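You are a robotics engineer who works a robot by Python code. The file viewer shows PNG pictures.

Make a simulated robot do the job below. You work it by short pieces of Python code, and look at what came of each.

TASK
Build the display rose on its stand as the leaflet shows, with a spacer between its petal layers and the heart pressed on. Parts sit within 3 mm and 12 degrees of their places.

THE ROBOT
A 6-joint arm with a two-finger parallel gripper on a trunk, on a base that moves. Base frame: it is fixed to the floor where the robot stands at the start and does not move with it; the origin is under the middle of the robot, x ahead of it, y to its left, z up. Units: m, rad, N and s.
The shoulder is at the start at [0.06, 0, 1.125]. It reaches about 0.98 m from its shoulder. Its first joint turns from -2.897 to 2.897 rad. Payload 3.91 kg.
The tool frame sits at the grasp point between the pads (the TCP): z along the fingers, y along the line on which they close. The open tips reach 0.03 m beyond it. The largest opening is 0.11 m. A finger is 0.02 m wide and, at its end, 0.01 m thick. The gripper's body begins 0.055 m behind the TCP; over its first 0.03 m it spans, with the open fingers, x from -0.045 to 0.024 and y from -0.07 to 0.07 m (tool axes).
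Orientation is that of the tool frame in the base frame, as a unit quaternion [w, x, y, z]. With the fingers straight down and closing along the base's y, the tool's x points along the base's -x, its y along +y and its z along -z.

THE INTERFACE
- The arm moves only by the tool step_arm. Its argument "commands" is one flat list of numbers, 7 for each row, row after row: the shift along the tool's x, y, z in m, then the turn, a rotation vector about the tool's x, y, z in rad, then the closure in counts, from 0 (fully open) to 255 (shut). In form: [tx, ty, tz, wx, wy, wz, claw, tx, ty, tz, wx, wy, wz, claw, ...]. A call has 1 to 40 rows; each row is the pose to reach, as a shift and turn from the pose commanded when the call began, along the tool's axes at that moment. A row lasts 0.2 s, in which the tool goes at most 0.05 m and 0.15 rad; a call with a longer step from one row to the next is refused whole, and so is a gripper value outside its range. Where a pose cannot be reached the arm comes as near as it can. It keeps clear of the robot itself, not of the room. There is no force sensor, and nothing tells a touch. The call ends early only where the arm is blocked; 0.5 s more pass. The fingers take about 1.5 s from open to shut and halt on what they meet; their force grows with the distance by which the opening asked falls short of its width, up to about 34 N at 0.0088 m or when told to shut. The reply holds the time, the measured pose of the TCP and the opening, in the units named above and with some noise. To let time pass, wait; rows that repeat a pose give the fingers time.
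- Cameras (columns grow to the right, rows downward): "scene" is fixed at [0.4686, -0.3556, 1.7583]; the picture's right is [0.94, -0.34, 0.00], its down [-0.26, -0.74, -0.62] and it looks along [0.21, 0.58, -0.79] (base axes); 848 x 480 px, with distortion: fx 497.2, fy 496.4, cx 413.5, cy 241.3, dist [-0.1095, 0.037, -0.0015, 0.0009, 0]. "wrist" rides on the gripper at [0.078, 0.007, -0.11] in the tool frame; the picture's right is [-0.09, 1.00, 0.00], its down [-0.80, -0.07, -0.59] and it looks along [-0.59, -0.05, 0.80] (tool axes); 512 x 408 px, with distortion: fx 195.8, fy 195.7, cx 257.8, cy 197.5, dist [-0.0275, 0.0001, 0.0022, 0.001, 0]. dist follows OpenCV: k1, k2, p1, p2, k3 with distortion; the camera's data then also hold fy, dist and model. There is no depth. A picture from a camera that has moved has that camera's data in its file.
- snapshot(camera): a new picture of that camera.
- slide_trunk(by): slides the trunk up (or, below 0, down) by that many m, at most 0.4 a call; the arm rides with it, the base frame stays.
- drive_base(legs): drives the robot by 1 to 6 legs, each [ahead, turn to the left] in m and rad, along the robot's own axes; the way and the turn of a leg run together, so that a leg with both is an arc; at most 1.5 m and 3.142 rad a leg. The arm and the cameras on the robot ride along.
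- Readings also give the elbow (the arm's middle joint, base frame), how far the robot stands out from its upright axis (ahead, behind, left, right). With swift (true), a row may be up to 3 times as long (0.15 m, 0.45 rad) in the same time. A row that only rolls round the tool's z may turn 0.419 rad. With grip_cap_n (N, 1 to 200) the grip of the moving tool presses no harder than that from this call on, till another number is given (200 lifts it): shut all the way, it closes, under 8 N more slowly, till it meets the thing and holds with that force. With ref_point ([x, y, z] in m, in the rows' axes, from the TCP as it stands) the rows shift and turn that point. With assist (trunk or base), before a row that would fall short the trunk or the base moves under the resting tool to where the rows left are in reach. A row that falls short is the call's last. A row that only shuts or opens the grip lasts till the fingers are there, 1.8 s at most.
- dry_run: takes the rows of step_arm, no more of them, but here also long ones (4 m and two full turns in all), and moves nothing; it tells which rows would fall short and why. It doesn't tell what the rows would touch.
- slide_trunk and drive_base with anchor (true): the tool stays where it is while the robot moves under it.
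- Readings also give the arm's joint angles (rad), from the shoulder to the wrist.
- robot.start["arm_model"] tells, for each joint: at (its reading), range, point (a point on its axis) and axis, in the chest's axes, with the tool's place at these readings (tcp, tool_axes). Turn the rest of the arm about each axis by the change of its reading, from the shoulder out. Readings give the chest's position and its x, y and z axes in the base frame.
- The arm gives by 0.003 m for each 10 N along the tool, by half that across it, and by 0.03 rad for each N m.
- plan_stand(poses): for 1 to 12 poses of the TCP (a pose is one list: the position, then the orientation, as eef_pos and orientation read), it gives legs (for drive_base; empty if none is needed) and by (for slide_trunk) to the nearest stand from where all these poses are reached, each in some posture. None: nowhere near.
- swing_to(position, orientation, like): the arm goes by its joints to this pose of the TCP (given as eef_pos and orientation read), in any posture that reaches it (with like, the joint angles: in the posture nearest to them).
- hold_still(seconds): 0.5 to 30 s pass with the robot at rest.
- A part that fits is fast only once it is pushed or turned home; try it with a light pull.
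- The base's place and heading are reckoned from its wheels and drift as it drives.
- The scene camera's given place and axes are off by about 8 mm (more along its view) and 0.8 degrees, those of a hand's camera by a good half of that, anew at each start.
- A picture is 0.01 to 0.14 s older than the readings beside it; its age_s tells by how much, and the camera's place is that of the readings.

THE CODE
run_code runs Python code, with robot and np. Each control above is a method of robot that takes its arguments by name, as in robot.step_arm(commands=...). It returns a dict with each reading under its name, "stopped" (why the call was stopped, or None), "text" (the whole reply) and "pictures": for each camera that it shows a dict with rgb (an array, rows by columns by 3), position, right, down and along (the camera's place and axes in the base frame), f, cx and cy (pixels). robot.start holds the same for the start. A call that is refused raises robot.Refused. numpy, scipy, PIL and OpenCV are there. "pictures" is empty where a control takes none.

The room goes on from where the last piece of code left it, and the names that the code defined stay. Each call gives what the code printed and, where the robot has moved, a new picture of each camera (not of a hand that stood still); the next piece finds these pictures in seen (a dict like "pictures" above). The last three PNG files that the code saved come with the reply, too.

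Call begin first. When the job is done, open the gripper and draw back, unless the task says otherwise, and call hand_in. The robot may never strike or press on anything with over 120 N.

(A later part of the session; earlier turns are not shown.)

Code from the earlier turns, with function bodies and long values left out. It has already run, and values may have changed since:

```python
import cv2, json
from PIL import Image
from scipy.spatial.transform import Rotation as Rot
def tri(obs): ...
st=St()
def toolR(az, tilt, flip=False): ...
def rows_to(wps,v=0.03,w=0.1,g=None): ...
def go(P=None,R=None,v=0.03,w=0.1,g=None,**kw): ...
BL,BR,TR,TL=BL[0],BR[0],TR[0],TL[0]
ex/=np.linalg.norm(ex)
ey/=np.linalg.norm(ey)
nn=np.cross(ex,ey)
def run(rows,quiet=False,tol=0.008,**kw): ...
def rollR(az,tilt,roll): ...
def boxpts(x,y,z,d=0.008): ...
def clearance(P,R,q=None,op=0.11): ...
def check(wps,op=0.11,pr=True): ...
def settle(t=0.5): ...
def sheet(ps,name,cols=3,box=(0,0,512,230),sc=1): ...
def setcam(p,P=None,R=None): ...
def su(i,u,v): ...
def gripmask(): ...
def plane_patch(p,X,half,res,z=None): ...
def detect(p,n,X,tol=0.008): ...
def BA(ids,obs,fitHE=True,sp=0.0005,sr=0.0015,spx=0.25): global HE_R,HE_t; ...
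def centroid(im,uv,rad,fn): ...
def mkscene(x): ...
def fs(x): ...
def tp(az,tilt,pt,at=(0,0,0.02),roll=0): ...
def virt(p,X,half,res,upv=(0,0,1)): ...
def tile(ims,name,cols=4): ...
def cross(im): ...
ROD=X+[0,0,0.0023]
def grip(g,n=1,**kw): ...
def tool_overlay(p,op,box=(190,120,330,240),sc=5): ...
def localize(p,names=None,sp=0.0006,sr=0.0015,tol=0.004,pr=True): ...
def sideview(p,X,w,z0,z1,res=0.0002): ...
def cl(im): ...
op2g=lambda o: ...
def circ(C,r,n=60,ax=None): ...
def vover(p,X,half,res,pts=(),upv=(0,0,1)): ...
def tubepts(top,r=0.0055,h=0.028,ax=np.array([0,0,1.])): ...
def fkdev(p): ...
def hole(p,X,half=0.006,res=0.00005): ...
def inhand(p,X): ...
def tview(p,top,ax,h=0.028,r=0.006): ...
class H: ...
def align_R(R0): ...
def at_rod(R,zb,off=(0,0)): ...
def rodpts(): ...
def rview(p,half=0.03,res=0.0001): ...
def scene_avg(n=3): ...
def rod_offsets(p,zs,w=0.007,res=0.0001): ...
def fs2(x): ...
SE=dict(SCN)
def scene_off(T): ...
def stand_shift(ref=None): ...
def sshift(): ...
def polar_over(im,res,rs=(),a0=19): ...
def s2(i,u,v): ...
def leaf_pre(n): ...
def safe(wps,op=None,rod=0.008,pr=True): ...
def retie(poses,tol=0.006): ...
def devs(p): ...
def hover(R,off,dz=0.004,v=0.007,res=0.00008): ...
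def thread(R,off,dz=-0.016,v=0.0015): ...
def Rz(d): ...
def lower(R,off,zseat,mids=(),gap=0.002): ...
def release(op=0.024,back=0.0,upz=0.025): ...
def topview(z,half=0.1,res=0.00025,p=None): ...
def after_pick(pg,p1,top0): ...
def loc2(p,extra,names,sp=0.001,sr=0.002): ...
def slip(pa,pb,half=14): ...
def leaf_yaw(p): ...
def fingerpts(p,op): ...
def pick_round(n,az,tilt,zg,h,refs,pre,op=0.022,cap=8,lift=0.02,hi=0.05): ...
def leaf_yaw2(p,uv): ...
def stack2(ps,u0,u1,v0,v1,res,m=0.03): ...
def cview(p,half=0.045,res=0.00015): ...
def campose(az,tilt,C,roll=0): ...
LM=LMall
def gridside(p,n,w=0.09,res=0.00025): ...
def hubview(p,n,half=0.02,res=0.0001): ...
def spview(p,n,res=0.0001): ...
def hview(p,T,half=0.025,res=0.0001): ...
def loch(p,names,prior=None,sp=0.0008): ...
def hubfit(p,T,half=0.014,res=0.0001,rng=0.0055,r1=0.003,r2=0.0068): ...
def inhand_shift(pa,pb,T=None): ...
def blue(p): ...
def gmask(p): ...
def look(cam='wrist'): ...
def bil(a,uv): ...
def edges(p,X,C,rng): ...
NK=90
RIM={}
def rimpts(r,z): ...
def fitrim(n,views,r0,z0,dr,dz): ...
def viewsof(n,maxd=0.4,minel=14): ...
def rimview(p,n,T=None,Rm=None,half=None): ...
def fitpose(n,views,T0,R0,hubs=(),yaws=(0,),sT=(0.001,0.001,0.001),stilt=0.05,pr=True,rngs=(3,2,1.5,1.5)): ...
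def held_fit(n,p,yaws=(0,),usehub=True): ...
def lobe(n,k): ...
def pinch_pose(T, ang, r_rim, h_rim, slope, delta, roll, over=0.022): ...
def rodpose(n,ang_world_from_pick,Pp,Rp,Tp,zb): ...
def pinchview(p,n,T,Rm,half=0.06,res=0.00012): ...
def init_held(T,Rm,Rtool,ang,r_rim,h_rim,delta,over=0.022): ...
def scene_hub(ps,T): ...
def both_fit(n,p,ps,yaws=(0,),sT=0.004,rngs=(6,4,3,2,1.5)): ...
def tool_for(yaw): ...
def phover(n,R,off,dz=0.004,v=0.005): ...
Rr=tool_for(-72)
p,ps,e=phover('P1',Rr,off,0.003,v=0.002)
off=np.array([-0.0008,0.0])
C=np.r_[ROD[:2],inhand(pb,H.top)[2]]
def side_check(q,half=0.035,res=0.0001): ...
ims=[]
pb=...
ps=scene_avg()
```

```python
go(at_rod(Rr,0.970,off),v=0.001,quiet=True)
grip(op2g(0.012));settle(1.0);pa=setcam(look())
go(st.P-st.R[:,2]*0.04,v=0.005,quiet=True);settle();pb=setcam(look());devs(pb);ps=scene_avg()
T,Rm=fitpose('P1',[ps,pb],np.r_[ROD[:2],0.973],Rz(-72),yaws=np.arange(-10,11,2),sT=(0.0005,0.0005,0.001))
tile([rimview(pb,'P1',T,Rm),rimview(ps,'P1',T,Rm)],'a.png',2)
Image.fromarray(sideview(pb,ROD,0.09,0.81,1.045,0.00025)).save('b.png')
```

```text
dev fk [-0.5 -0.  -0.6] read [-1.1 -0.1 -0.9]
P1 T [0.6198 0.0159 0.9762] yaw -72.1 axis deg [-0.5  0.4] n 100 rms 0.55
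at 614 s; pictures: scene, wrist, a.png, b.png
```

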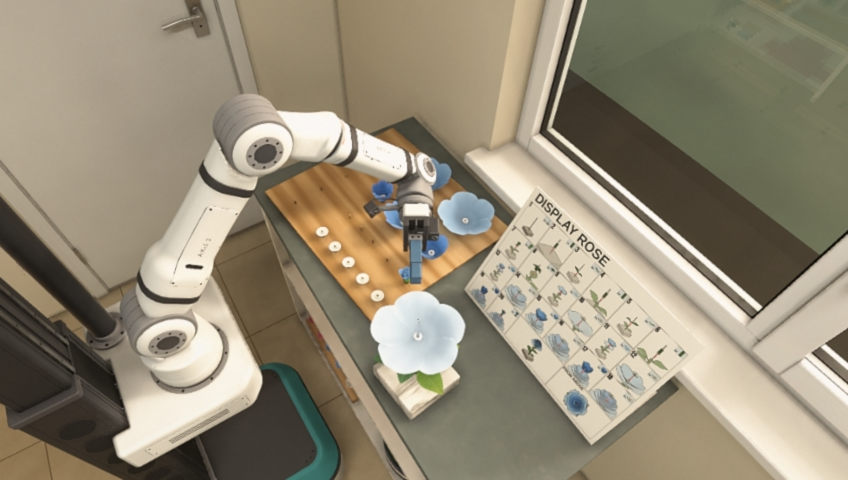

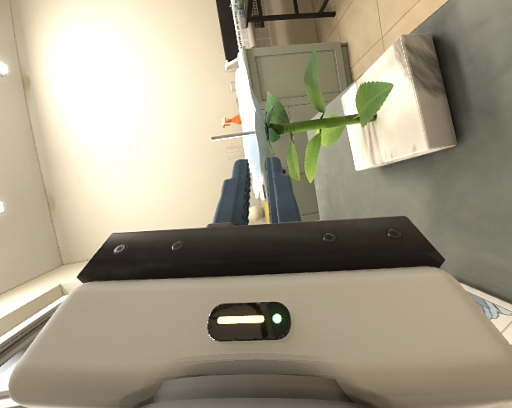

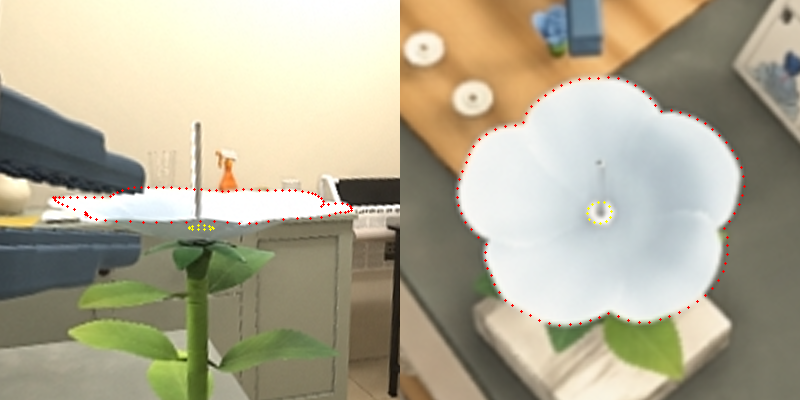

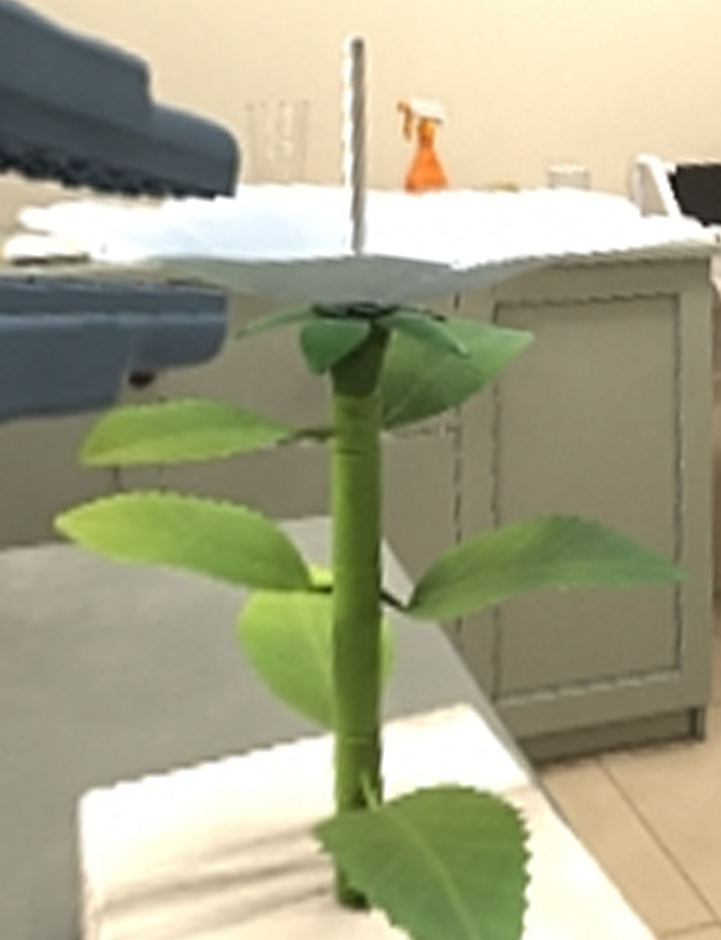

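```python
LAY={'P1':(T,Rm)}
def spfit(p,T,z=None):
    # centre of the spacer's disc (outer outline), on the plane of T
    im,W,UV=plane_patch(p,T,0.022,0.0001);X,sc=hubfit(p,T+[0,0,0.0012],rng=0.004,r1=0.0027,r2=0.0058);return X
def spv(p,half=0.025,res=0.0001):
    T=inhand(p,H.top);a=p['tR']@H.ax;return vover(p,T,half,res,[np.vstack([circ(T-a*0.002,0.015,36,a),circ(T,0.0064,16,a),circ(T,0.003,10,a)])],-p['tR'][:,0])
def pick_spacer(n,pre,az=19,ztip=0.7975,cap=8):
    R=toolR(az,0);P=np.r_[LM[n][:2],ztip+0.03]
    wps=pre+[(P+[0,0,0.06],R),(P+[0,0,0.022],R)]
    safe(wps+[(P,R)]);run(rows_to(wps[:-1],0.025,0.08,g=op2g(0.04)),quiet=True);run(rows_to(wps[-1:],0.01),quiet=True);settle(0.8);p=look();x=localize(p,sp=0.001,tol=0.005);devs(p)
    assert np.linalg.norm(x[:3])<0.004
    P=P-x[:3]*0.8;go(P,R,v=0.005,quiet=True);settle(0.8);p=look();x=localize(p,sp=0.001,tol=0.005);d=devs(p);pg=p
    H.top=(np.r_[LM[n][:2],0.8048]-p['tP'])@p['tR'];H.ax=np.array([0,0,1.])@p['tR'];H.h=0.005;H.r=0.015;print((H.top*1000).round(1));a=spv(pg)
    grip(255,grip_cap_n=cap);r=settle(0.6);print(r['opening']);p1=setcam(look());H.top[1]=-0.0002
    go(st.P+[0,0,0.012],v=0.002,quiet=True);go(st.P+[0,0,0.02],v=0.01,quiet=True);settle();p2=setcam(look());print(st.last['opening'])
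    tile([a,spv(p1),spv(p2)],'b.png',3);LM.pop(n);return p2
w=[(st.P-st.R[:,2]*0.02+[0,0,0.04],st.R),([0.62,0.26,1.06],toolR(-40,30)),([0.6,0.25,0.97],toolR(0,10))]
p2=pick_spacer('s1',w)
```

```text
{'body_rod': 0.141, 'body_z': 0.883, 'fing_rod': 0.107, 'fing_z': 0.797, 'arm_rod': 0.144, 'dq': np.float64(0.16), 'err': np.float64(0.0), 'j6': np.float64(0.56)} [ 0.19  0.39  0.    2.19  0.    0.56 -0.28]
loc ['s1', 's2', 's3', 's4'] [ 0.3  1.  -0.5  0.8  0.2 -2.4] rms 0.11
dev fk [ 0.1  0.3 -0.7] read [ 0.7  0.1 -1.8]
loc ['s1', 's3'] [ 0.1  0.   0.4  0.9  0.3 -1.7] rms 0.16
dev fk [ 0.4 -0.5  0.6] read [-0.2  0.7 -0.2]
[-0.4  0.7 23.4]
0.029
0.029
at 631 s; pictures: scene, wrist, b.png
```

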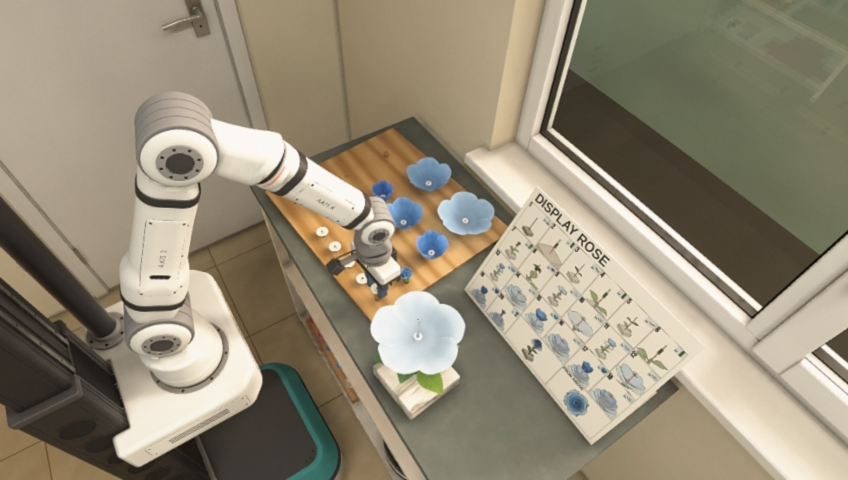

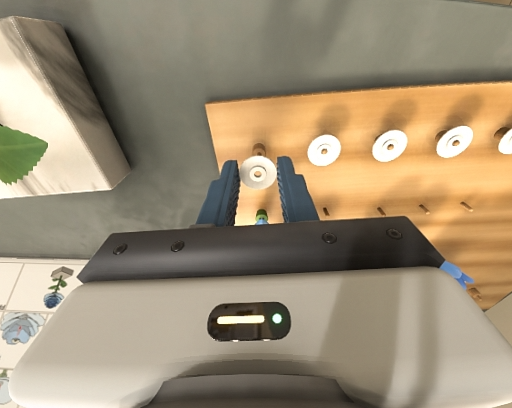

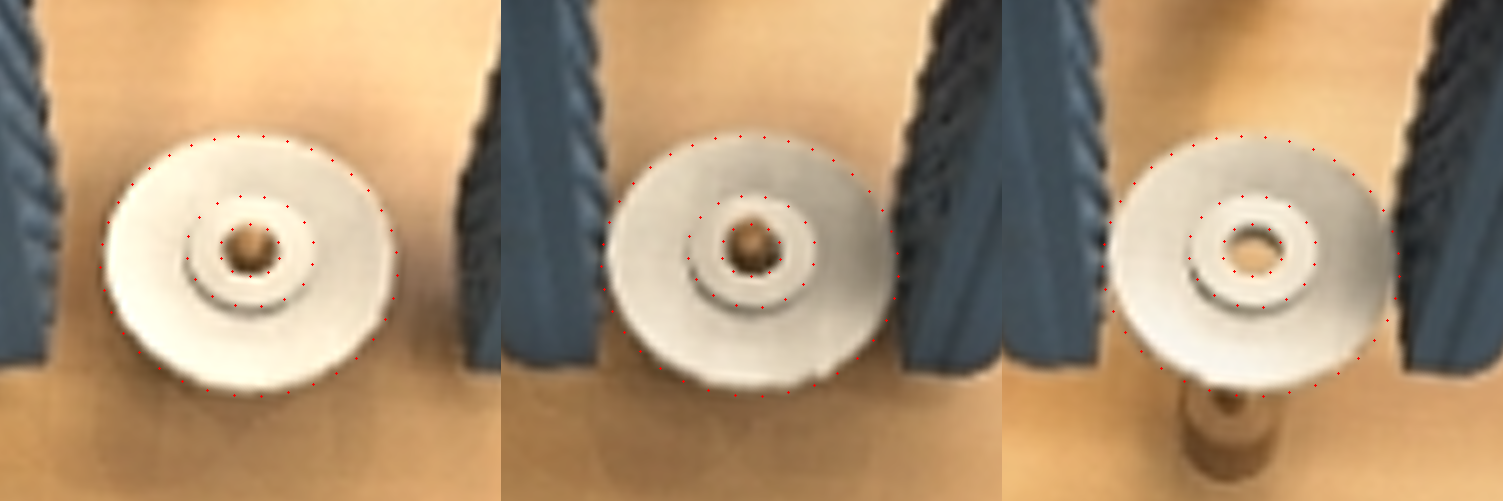

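```python
def shover(R,off,dz=0.004,v=0.006,zhub=0.975):
    go(at_rod(R,ROD[2]+dz,off),R,v=v,quiet=True);settle(1.0);p=setcam(look());devs(p);ps=scene_avg()
    T=inhand(p,H.top);C=np.r_[ROD[:2],T[2]];Hb=np.r_[ROD[:2],zhub]
    a=vover(p,ROD-[0,0,0.015],0.033,0.00009,[np.vstack([circ(T-[0,0,0.002],0.0145,36),circ(T,0.003,10)]),np.vstack([circ(ROD-[0,0,d],0.0023,8) for d in (0.0023,0.03,0.045)]+[circ(Hb,0.0072,24)])],-p['tR'][:,0])
    b=vover(ps,C,0.022,0.00006,[np.vstack([circ(C-[0,0,0.002],0.0145,36),circ(C,0.003,10)])]);m=min(len(a),len(b))
    tile([a[:m,:m],b[:m,:m]],'a.png',2);return p,ps
def to_rod(R,dz=0.03):
    wps=[(np.r_[st.P[:2],0.98],st.R),([0.61,0.19,1.10],toolR(50,0)),(at_rod(R,ROD[2]+dz),R)]
    safe(wps);run(rows_to(wps,0.025,0.08),quiet=True)
Rr=toolR(88,0);to_rod(Rr);off=np.zeros(2);p,ps=shover(Rr,off)
```

```text
{'body_rod': 0.113, 'body_z': 0.939, 'fing_rod': 0.028, 'fing_z': 0.854, 'arm_rod': 0.151, 'dq': np.float64(0.15), 'err': np.float64(0.0), 'j6': np.float64(0.71)} [ 0.64  0.17  0.    1.67 -0.    1.31 -1.94]
dev fk [ 1.5 -0.4  0.1] read [ 0.4  0.1 -1.4]
at 638 s; pictures: scene, wrist, a.png
```

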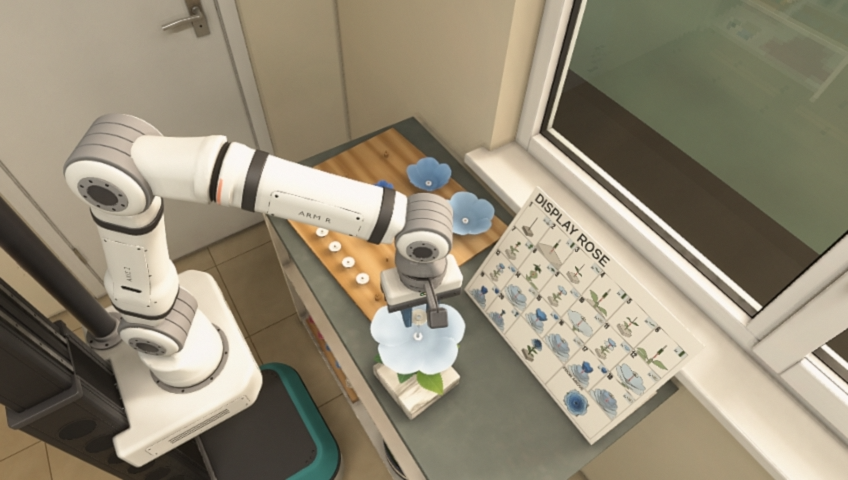

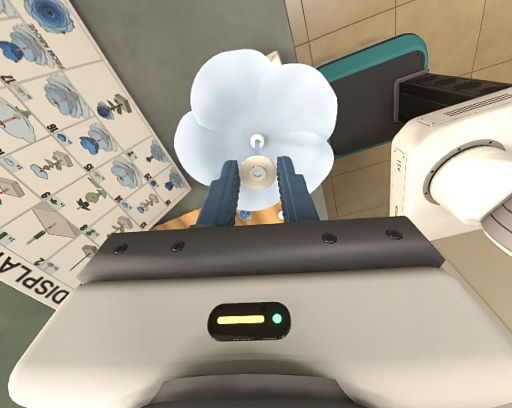

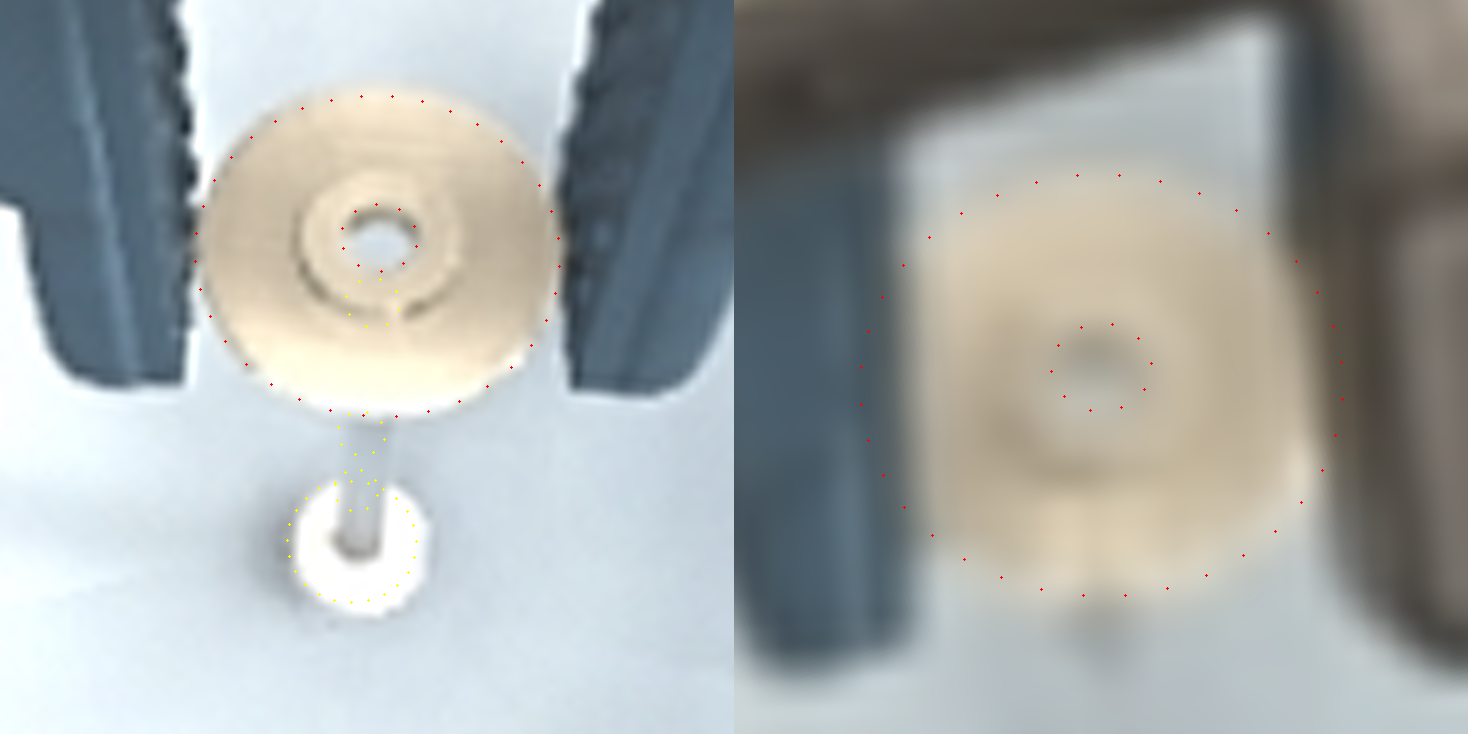

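```python
def sthread(R,off,zrel,op=0.034):
    go(at_rod(R,ROD[2]+0.002,off),v=0.002,quiet=True)
    go(at_rod(R,ROD[2]-0.008,off),v=0.001,quiet=True);settle();pa=setcam(look());print(sshift(),st.last['opening']);return pa
def srelease(R,off,zrel,op=0.034):
    go(at_rod(R,zrel,off),v=0.003,quiet=True);settle();pb=setcam(look());devs(pb)
    grip(op2g(op));settle();pc=setcam(look())
    go(np.r_[st.P[:2],1.10],v=0.01,quiet=True);settle();pd=setcam(look())
    return [spv(pb),spv(pc),vover(pd,np.r_[ROD[:2],zrel],0.025,0.0001,[],-pd['tR'][:,0])]
off=np.array([0.0003,0]);pa=sthread(Rr,off,0.978);Image.fromarray(spv(pa)).save('a.png')
```

```text
[(0.78, [0.03, 2.01]), (1.0, [0.07, 0.02]), (1.0, [-0.08, 0.06])] 0.029
at 641 s; pictures: scene, wrist, a.png
```

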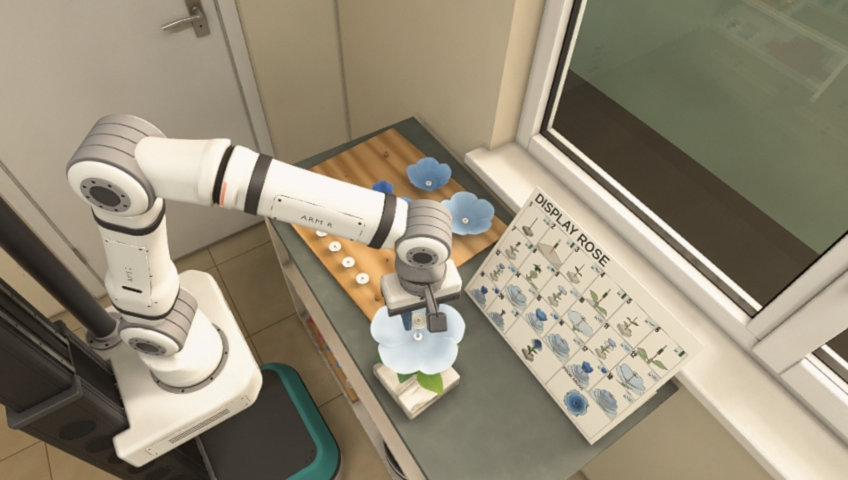

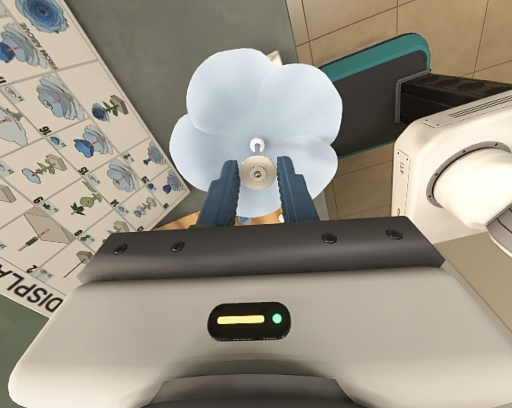

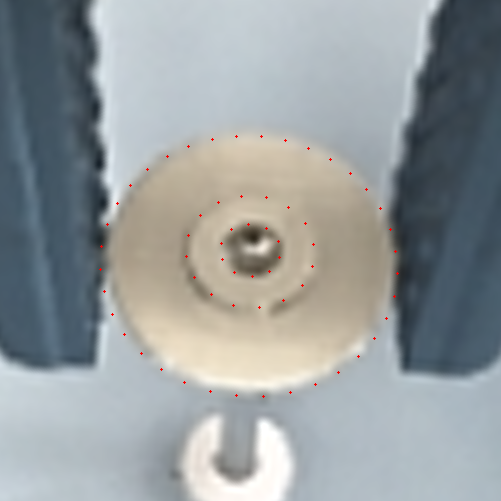

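```python
tile(srelease(Rr,off,0.9795),'a.png',3)
from scipy.spatial import cKDTree
def cup(n,T=None,Rm=None):
    X=RIM[n];r=np.hypot(X[:,0],X[:,1]);h=X[:,2]+0.0055;pts=[]
    for s_ in np.linspace(0.15,1,18):
        pts.append(np.c_[X[:,:2]*s_,-0.0055+h*s_**(1.6 if n in('P1','P2','P3') else 2.3)])
    Y=np.vstack(pts);return Y@(np.eye(3) if Rm is None else Rm).T+(LM[n] if T is None else T)
HAND=np.vstack([boxpts((-.024,.024),(-.058,.058),(-.085,-.055),0.004),boxpts((-.045,-.024),(-.025,.025),(-.10,-.055),0.005),boxpts((-.033,.033),(-.056,.056),(-.135,-.085),0.005),boxpts((-.045,.045),(-.05,.05),(-.25,-.135),0.01),boxpts((.055,.105),(-.018,.032),(-.145,-.095),0.006)])
def fingers(op):
    return np.vstack([boxpts((-.01,.01),sorted((s_*op/2,s_*(op/2+t))),zz,0.003) for s_ in (-1,1) for t,zz in ((0.0105,(0.0,0.03)),(0.02,(-0.055,0.008)))])
HEART=np.array([0.678,0.245,0.7875])
print(tri([su(22,806,22),su(23,1378,113),su(30,306,771)]))
def leafdist(W):
    # leaflet sheet in the present frame (about 2 cm behind my first estimate)
    d=W-(BL-nn*0.012);u,v,w=d@ex,d@ey,d@nn;return np.sqrt(np.maximum(0,-u-0.01)**2+np.maximum(0,np.maximum(-v-0.03,v-0.3))**2+np.maximum(w,0)**2).min()
def pinch2(n,ang,slope,delta,roll,swing,over=0.018,T=None,yaw=0):
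    T=LM[n] if T is None else T;i=int(round((ang-yaw)/4))%NK;X=RIM[n][[i-1,i,(i+1)%NK]].mean(0);P,R=pinch_pose(T,ang,np.hypot(*X[:2]),X[2]+0.0045,slope,delta,roll,over)
    C=P+R[:,2]*0.02;up_=R[:,1]*np.sign(R[2,1]);R2=Rot.from_rotvec(up_*np.radians(swing)).as_matrix()@R;return C-R2[:,2]*0.02,R2
obs_={m:cKDTree(cup(m)) for m in ('P3','P4','P5')}
out=[]
for ang in (133,137,141,145,149,221,225,229,233):
  for swing in (-20,-12,-6,0,6,12,20,26):
    for delta in (3,7):
      for roll in (90,-90):
        P,R=pinch2('P2',ang,33,delta,roll,swing);op=0.014+0.0026*delta;W=P+np.vstack([HAND,fingers(op)])@R.T
        d={m:t.query(W)[0].min() for m,t in obs_.items()};d['leaf']=leafdist(W);out.append((round(min(d.values()),4),ang,swing,delta,roll,{k:round(float(v),3) for k,v in d.items()}))
for o_ in sorted(out,key=lambda a:-a[0])[:14]: print(o_)
print([o_ for o_ in sorted(out,key=lambda a:-a[0]) if o_[1] in (141,145,221)][:6])
```

```text
dev fk [ 1.1 -0.3 -0.9] read [ 0.7  0.3 -1.5]
(array([0.6824, 0.2409, 0.7937]), [0.0045, 0.0035, 0.0038])
(np.float64(0.0098), 233, 6, 7, 90, {'P3': 0.115, 'P4': 0.088, 'P5': 0.01, 'leaf': 0.013})
(np.float64(0.0081), 229, 12, 7, 90, {'P3': 0.113, 'P4': 0.084, 'P5': 0.008, 'leaf': 0.012})
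(np.float64(0.0074), 233, 6, 3, 90, {'P3': 0.119, 'P4': 0.088, 'P5': 0.007, 'leaf': 0.009})
(np.float64(0.0066), 229, 12, 3, 90, {'P3': 0.118, 'P4': 0.083, 'P5': 0.007, 'leaf': 0.008})
(np.float64(0.0061), 225, 20, 7, 90, {'P3': 0.111, 'P4': 0.08, 'P5': 0.006, 'leaf': 0.007})
(np.float64(0.004), 225, 20, 3, 90, {'P3': 0.116, 'P4': 0.079, 'P5': 0.007, 'leaf': 0.004})
(np.float64(0.0034), 233, 0, 7, 90, {'P3': 0.115, 'P4': 0.086, 'P5': 0.003, 'leaf': 0.023})
(np.float64(0.0033), 229, 6, 7, 90, {'P3': 0.113, 'P4': 0.085, 'P5': 0.003, 'leaf': 0.022})
(np.float64(0.0031), 221, 26, 7, 90, {'P3': 0.11, 'P4': 0.075, 'P5': 0.003, 'leaf': 0.006})
(np.float64(0.003), 233, 12, 7, 90, {'P3': 0.115, 'P4': 0.087, 'P5': 0.016, 'leaf': 0.003})
(np.float64(0.0027), 221, 26, 3, 90, {'P3': 0.114, 'P4': 0.075, 'P5': 0.004, 'leaf': 0.003})
(np.float64(0.0019), 145, -6, 7, 90, {'P3': 0.015, 'P4': 0.002, 'P5': 0.073, 'leaf': 0.17})
(np.float64(0.0019), 145, -6, 7, -90, {'P3': 0.015, 'P4': 0.002, 'P5': 0.073, 'leaf': 0.17})
(np.float64(0.0018), 133, 0, 7, 90, {'P3': 0.002, 'P4': 0.009, 'P5': 0.083, 'leaf': 0.176})
[(np.float64(0.0031), 221, 26, 7, 90, {'P3': 0.11, 'P4': 0.075, 'P5': 0.003, 'leaf': 0.006}), (np.float64(0.0027), 221, 26, 3, 90, {'P3': 0.114, 'P4': 0.075, 'P5': 0.004, 'leaf': 0.003}), (np.float64(0.0019), 145, -6, 7, 90, {'P3': 0.015, 'P4': 0.002, 'P5': 0.073, 'leaf': 0.17}), (np.float64(0.0019), 145, -6, 7, -90, {'P3': 0.015, 'P4': 0.002, 'P5': 0.073, 'leaf': 0.17}), (np.float64(0.0015), 141, -12, 7, 90, {'P3': 0.002, 'P4': 0.005, 'P5': 0.075, 'leaf': 0.172}), (np.float64(0.0015), 141, -12, 7, -90, {'P3': 0.002, 'P4': 0.005, 'P5': 0.075, 'leaf': 0.172})]
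at 649 s; pictures: scene, wrist, a.png
```

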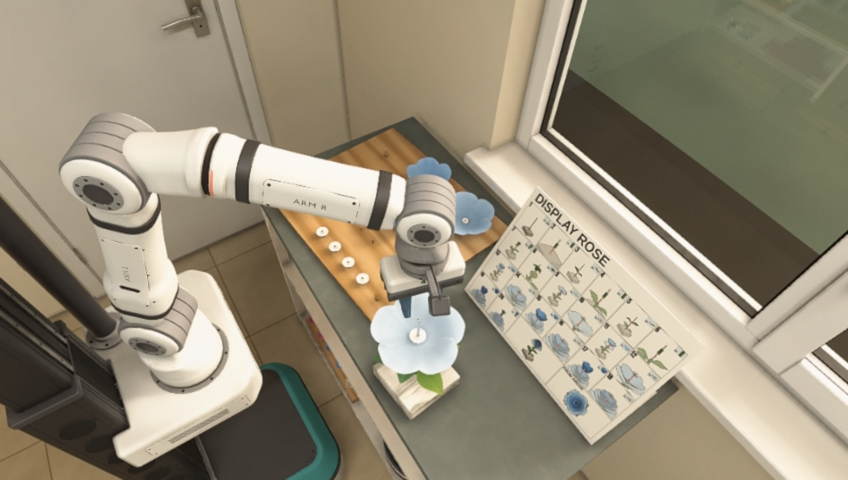

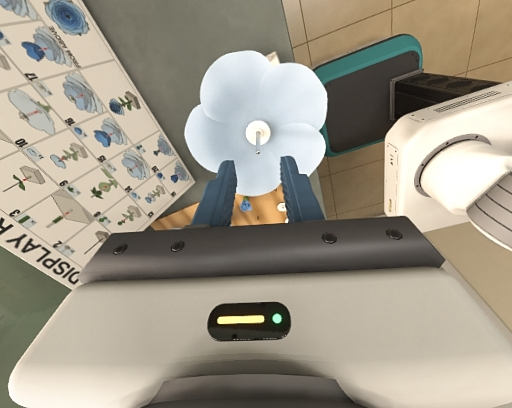

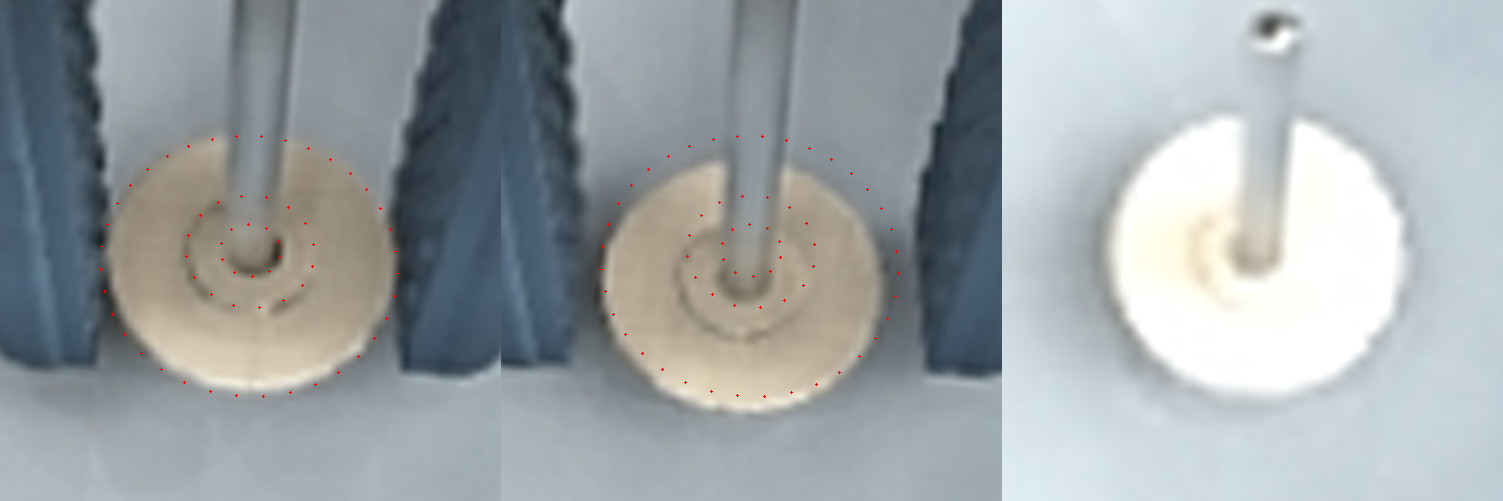

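```python
PEG1=np.array([0.7632,0.6614,0.8059])
CUP={m:(LM[m].copy(),np.eye(3)) for m in ('P2','P3','P4','P5','P6')}
def support(n,Rm,phi,zmin):
    X=RIM[n]@Rm.T;u=np.array([np.cos(np.radians(phi)),np.sin(np.radians(phi)),0]);v=np.cross([0,0,1.],u);out=[]
    Xi=np.vstack([X*(1-t)+np.roll(X,-1,0)*t for t in (0,.25,.5,.75)])
    for s_ in (1,-1):
        m=(np.abs(Xi@v)<=0.01)&(s_*(Xi@u)>0)&(Xi[:,2]>zmin);Y=Xi[m];j=(s_*(Y@u)).argmax();out.append((s_*(Y[j]@u),Y[j]@v,Y[j][2]))
    return np.array(out)
for n in ('P4','P5','P6'):
    print(n,[(phi,round(support(n,np.eye(3),phi,0)[:,0].sum()*1000,1)) for phi in range(1,181,6)])
print(support('P5',np.eye(3),73,0))
def pick_cup(n,phi,dtip,pre,cap=8,others=()):
    T,Rm=CUP[n];sp=support(n,Rm,phi,dtip);w=sp[:,0].sum();u=np.array([np.cos(np.radians(phi)),np.sin(np.radians(phi)),0])
    R=toolR(phi-90,0);P=T+u*(sp[0,0]-sp[1,0])/2+[0,0,dtip+0.03];op=min(0.11,w+0.011);print(sp,w)
    wps=pre+[(P+[0,0,0.07],R),(P+[0,0,0.028],R)]
    safe(wps+[(P,R)],op);run(rows_to(wps[:-1],0.025,0.08,g=op2g(op)),quiet=True);run(rows_to(wps[-1:],0.01),quiet=True);settle(0.8);p=look();x=loch(p,[n]+list(others),devs(p))
    assert np.linalg.norm(x[:3])<0.005
    P=P-x[:3]*0.85;go(P,R,v=0.005,quiet=True);settle(0.8);p=look();x=loch(p,[n]+list(others),devs(p))
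    H.top=(T-p['tP'])@p['tR'];H.R=p['tR'].T@Rm;H.ax=H.R[:,2].copy();H.h=0.006;H.r=0.007
    return p,held_fit(n,p)
pg,a=pick_cup('P5',73,0.026,[([0.66,0.18,1.09],toolR(40,0)),([0.73,0.28,1.0],toolR(-5,0))],others=['P4'])
Image.fromarray(cv2.resize(a,None,fx=2,fy=2)).save('a.png')
```

```text
P4 [(1, np.float64(94.5)), (7, np.float64(95.0)), (13, np.float64(95.1)), (19, np.float64(94.9)), (25, np.float64(94.9)), (31, np.float64(94.7)), (37, np.float64(94.0)), (43, np.float64(93.8)), (49, np.float64(93.7)), (55, np.float64(93.6)), (61, np.float64(93.6)), (67, np.float64(93.0)), (73, np.float64(93.0)), (79, np.float64(94.5)), (85, np.float64(95.8)), (91, np.float64(96.2)), (97, np.float64(96.1)), (103, np.float64(95.0)), (109, np.float64(93.8)), (115, np.float64(95.1)), (121, np.float64(96.4)), (127, np.float64(97.1)), (133, np.float64(97.1)), (139, np.float64(96.3)), (145, np.float64(96.1)), (151, np.float64(96.2)), (157, np.float64(95.8)), (163, np.float64(95.7)), (169, np.float64(94.8)), (175, np.float64(94.0))]
P5 [(1, np.float64(71.3)), (7, np.float64(71.6)), (13, np.float64(71.9)), (19, np.float64(72.2)), (25, np.float64(72.9)), (31, np.float64(73.4)), (37, np.float64(74.5)), (43, np.float64(74.9)), (49, np.float64(74.9)), (55, np.float64(74.2)), (61, np.float64(73.3)), (67, np.float64(72.7)), (73, np.float64(72.6)), (79, np.float64(72.7)), (85, np.float64(72.3)), (91, np.float64(71.8)), (97, np.float64(71.6)), (103, np.float64(72.0)), (109, np.float64(73.1)), (115, np.float64(73.8)), (121, np.float64(74.0)), (127, np.float64(73.8)), (133, np.float64(73.3)), (139, np.float64(72.6)), (145, np.float64(72.9)), (151, np.float64(73.2)), (157, np.float64(73.2)), (163, np.float64(73.4)), (169, np.float64(73.2)), (175, np.float64(72.4))]
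P6 [(1, np.float64(54.7)), (7, np.float64(54.0)), (13, np.float64(53.8)), (19, np.float64(53.6)), (25, np.float64(53.7)), (31, np.float64(53.5)), (37, np.float64(53.7)), (43, np.float64(54.4)), (49, np.float64(54.8)), (55, np.float64(54.8)), (61, np.float64(54.9)), (67, np.float64(55.1)), (73, np.float64(55.0)), (79, np.float64(54.7)), (85, np.float64(54.6)), (91, np.float64(54.7)), (97, np.float64(54.4)), (103, np.float64(53.8)), (109, np.float64(53.9)), (115, np.float64(53.5)), (121, np.float64(52.7)), (127, np.float64(52.6)), (133, np.float64(52.6)), (139, np.float64(53.2)), (145, np.float64(54.0)), (151, np.float64(54.3)), (157, np.float64(54.8)), (163, np.float64(55.0)), (169, np.float64(54.8)), (175, np.float64(55.0))]
[[ 0.0372 -0.0006  0.039 ]
 [ 0.0354 -0.0044  0.0332]]
[[ 0.0372 -0.0006  0.039 ]
 [ 0.0354 -0.0044  0.0332]] 0.07263038159858268
{'body_rod': 0.118, 'body_z': 0.917, 'fing_rod': 0.053, 'fing_z': 0.832, 'arm_rod': 0.209, 'dq': np.float64(0.14), 'err': np.float64(0.0), 'j6': np.float64(0.89)} [ 0.08  0.64  0.    1.61 -0.    0.89  0.46]
dev fk [ 0.7 -0.3 -0.6] read [-1.2 -0.4 -1.8]
loch [ 0.5  0.1 -1.4 -0.  -0.2 -0.4] [ 0.4 -0.4 -0.2  0.3] hub in tool [ 0.4 -1.1 82.6] [256.69 144.46]
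dev fk [0.1 0.7 0.4] read [-1.9  1.   0.1]
loch [-0.   0.9 -0.7 -0.1 -0.2 -0.5] [ 0.3 -0.4 -0.2  0.3] hub in tool [-0.6 -1.5 56.5] [256.13 156.26]
P5 T [0.7591 0.2912 0.8057] yaw 0.4 axis deg [ 0.3 -0.3] n 76 rms 0.42
in hand [-0.7 -1.6 56.8] [-0.0074 -0.0039 -1.    ]
at 659 s; pictures: scene, wrist, a.png
```

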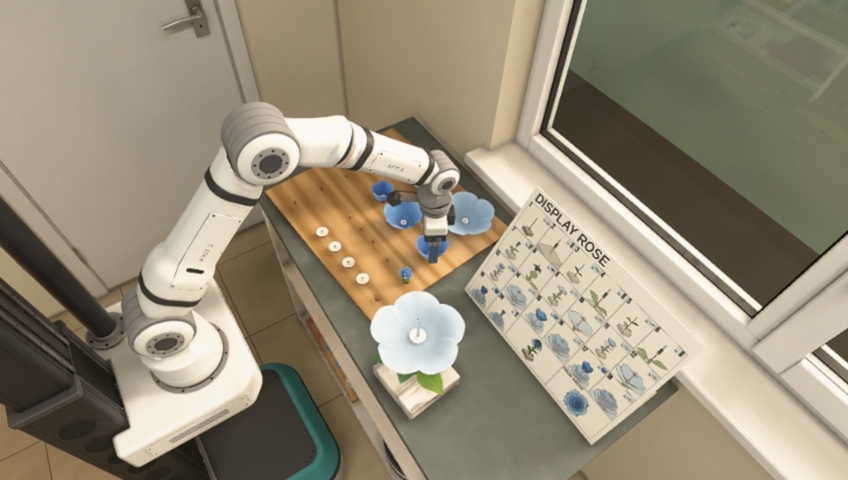

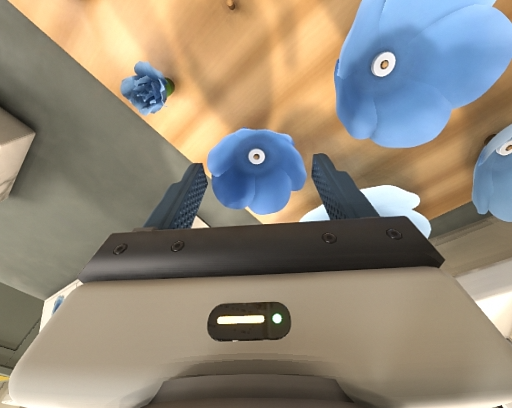

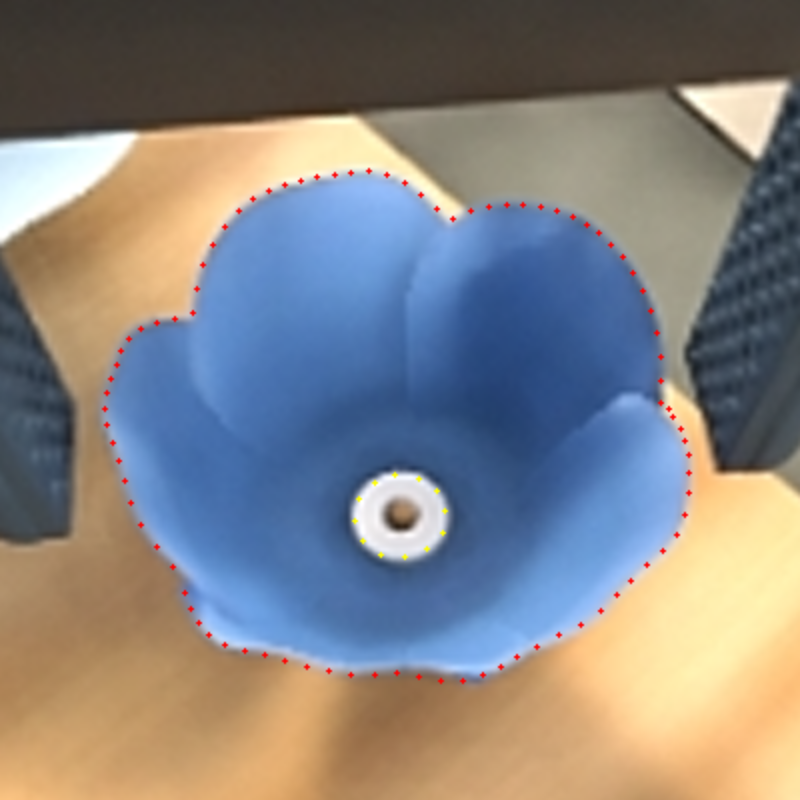

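```python
import inspect
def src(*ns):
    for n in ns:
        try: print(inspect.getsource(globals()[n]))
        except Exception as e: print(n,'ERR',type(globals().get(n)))
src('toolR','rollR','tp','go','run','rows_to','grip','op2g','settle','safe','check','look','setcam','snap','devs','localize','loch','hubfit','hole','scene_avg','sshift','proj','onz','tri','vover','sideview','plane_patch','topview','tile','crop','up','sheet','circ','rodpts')
```

```text
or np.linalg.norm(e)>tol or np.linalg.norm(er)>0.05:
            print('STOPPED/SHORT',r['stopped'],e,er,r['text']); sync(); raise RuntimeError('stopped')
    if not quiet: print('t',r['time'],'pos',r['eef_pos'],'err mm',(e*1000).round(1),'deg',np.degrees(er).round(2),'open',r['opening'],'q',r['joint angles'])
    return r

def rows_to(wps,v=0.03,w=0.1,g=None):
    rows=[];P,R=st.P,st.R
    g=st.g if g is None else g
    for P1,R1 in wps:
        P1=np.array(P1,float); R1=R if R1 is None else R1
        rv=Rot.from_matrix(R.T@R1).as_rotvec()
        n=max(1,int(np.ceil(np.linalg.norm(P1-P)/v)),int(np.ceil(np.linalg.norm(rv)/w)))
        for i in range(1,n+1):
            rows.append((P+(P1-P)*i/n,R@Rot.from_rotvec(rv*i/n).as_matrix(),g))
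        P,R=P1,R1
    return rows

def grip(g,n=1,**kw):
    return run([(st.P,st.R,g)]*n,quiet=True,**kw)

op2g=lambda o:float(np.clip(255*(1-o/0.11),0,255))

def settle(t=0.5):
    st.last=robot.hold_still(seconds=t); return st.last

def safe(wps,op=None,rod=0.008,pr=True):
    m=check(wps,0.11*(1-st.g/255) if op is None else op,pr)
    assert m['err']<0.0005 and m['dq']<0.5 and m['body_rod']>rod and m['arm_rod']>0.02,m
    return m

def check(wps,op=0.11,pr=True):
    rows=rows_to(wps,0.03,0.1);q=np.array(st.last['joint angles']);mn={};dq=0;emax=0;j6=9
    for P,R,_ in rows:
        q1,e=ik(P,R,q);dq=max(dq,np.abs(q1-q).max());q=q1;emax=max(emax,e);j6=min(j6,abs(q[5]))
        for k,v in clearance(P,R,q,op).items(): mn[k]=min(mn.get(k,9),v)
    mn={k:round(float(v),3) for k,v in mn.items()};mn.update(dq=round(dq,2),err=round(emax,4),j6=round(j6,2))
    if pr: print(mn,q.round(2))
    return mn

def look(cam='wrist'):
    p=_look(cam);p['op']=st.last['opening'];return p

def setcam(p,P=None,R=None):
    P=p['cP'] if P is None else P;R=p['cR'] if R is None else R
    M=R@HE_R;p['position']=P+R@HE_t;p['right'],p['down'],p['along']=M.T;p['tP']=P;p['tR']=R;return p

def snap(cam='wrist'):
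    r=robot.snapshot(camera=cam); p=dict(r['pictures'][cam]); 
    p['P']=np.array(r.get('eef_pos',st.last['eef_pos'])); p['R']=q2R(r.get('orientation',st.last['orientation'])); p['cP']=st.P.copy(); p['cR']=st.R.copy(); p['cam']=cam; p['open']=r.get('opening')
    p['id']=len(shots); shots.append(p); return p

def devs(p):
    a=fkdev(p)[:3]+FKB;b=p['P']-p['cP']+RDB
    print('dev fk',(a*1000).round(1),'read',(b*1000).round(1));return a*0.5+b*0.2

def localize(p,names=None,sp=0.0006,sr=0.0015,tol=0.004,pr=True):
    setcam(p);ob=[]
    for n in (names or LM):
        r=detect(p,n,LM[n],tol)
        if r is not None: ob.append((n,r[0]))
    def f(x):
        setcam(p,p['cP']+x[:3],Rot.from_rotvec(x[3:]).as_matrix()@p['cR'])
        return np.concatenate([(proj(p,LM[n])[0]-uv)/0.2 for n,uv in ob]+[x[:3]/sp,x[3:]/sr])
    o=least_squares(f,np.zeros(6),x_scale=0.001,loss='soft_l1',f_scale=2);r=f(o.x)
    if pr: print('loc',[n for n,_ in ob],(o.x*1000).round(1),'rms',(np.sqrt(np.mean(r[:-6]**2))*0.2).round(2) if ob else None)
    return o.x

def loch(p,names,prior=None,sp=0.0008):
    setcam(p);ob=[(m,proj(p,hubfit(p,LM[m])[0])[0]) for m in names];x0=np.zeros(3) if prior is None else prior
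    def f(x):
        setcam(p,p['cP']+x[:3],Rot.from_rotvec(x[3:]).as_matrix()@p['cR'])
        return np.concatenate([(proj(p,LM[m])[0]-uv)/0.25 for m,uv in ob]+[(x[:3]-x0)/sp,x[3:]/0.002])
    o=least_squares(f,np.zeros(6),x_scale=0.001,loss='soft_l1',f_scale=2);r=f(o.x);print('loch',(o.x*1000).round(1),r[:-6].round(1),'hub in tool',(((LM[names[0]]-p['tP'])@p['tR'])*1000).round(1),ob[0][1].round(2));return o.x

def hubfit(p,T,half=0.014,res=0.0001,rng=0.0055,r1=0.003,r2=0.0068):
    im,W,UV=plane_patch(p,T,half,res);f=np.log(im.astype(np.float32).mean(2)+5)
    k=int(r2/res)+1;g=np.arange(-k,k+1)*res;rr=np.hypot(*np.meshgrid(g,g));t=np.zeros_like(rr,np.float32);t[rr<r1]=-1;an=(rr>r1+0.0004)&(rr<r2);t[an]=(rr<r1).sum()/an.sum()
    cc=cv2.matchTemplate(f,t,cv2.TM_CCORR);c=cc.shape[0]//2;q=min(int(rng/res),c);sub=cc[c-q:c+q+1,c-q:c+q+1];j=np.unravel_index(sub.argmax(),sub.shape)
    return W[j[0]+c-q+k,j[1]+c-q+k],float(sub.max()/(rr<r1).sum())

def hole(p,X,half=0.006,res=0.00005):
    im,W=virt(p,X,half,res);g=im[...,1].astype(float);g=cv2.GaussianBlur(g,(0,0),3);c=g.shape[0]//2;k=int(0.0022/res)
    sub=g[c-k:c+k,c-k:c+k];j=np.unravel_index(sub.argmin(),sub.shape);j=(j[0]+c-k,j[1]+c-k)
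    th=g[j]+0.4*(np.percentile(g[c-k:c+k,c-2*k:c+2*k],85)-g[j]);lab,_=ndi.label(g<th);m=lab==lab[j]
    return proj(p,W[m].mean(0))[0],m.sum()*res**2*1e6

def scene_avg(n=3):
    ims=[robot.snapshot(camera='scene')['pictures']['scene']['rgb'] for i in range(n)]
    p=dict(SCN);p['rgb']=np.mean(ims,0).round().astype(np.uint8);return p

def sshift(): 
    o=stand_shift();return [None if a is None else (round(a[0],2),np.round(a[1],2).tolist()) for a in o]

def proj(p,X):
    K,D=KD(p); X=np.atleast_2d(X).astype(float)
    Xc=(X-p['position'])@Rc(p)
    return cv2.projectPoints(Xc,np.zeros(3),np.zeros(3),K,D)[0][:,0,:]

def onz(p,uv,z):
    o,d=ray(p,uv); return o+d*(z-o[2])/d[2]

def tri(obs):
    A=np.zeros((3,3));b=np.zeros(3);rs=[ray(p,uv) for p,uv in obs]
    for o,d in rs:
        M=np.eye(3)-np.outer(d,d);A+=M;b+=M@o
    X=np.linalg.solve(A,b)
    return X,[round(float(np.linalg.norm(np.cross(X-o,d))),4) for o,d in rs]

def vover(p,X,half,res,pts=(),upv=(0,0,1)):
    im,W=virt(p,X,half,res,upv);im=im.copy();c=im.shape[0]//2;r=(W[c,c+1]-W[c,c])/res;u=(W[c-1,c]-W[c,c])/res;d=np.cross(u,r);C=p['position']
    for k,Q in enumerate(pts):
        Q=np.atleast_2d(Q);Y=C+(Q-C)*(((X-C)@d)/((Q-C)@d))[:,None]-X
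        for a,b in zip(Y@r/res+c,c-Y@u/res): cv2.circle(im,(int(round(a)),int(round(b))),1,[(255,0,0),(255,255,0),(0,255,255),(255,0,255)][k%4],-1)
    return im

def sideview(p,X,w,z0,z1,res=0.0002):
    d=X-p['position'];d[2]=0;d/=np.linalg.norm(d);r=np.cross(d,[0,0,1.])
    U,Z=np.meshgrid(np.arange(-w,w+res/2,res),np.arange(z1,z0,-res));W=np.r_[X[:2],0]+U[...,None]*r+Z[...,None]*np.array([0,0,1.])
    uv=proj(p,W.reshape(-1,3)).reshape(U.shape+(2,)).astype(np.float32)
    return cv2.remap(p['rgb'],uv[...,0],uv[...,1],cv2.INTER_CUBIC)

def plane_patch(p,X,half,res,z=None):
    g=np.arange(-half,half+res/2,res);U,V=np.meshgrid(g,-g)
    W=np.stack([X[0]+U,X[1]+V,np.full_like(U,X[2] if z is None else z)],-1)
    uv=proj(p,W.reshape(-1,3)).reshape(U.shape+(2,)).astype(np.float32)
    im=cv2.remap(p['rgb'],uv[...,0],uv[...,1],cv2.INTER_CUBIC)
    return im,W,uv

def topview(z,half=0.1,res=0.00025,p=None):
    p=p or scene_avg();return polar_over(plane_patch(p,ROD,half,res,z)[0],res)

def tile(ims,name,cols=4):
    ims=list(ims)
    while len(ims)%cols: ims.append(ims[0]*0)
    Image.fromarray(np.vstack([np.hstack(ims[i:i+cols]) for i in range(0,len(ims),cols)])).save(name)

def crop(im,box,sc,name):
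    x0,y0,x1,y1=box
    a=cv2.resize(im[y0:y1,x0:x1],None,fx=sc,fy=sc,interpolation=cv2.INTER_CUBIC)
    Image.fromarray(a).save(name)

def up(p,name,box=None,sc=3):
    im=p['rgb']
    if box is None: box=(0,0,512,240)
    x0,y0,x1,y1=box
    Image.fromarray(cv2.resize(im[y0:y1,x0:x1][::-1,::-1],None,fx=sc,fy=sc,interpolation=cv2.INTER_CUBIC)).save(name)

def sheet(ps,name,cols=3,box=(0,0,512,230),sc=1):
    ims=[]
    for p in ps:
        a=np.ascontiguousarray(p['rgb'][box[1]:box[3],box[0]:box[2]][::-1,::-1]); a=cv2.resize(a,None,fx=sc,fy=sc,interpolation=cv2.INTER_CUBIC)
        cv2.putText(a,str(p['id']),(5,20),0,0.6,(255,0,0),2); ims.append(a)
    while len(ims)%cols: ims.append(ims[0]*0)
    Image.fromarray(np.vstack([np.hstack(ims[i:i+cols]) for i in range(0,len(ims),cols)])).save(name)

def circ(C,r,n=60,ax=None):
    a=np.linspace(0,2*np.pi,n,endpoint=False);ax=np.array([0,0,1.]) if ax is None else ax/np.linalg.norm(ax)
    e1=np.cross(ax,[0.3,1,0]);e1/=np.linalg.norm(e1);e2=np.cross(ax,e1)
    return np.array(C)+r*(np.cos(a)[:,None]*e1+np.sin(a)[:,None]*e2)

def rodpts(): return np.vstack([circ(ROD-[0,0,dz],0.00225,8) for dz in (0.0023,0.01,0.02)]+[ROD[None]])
at 659 s; pictures: none, as the robot has not moved
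```

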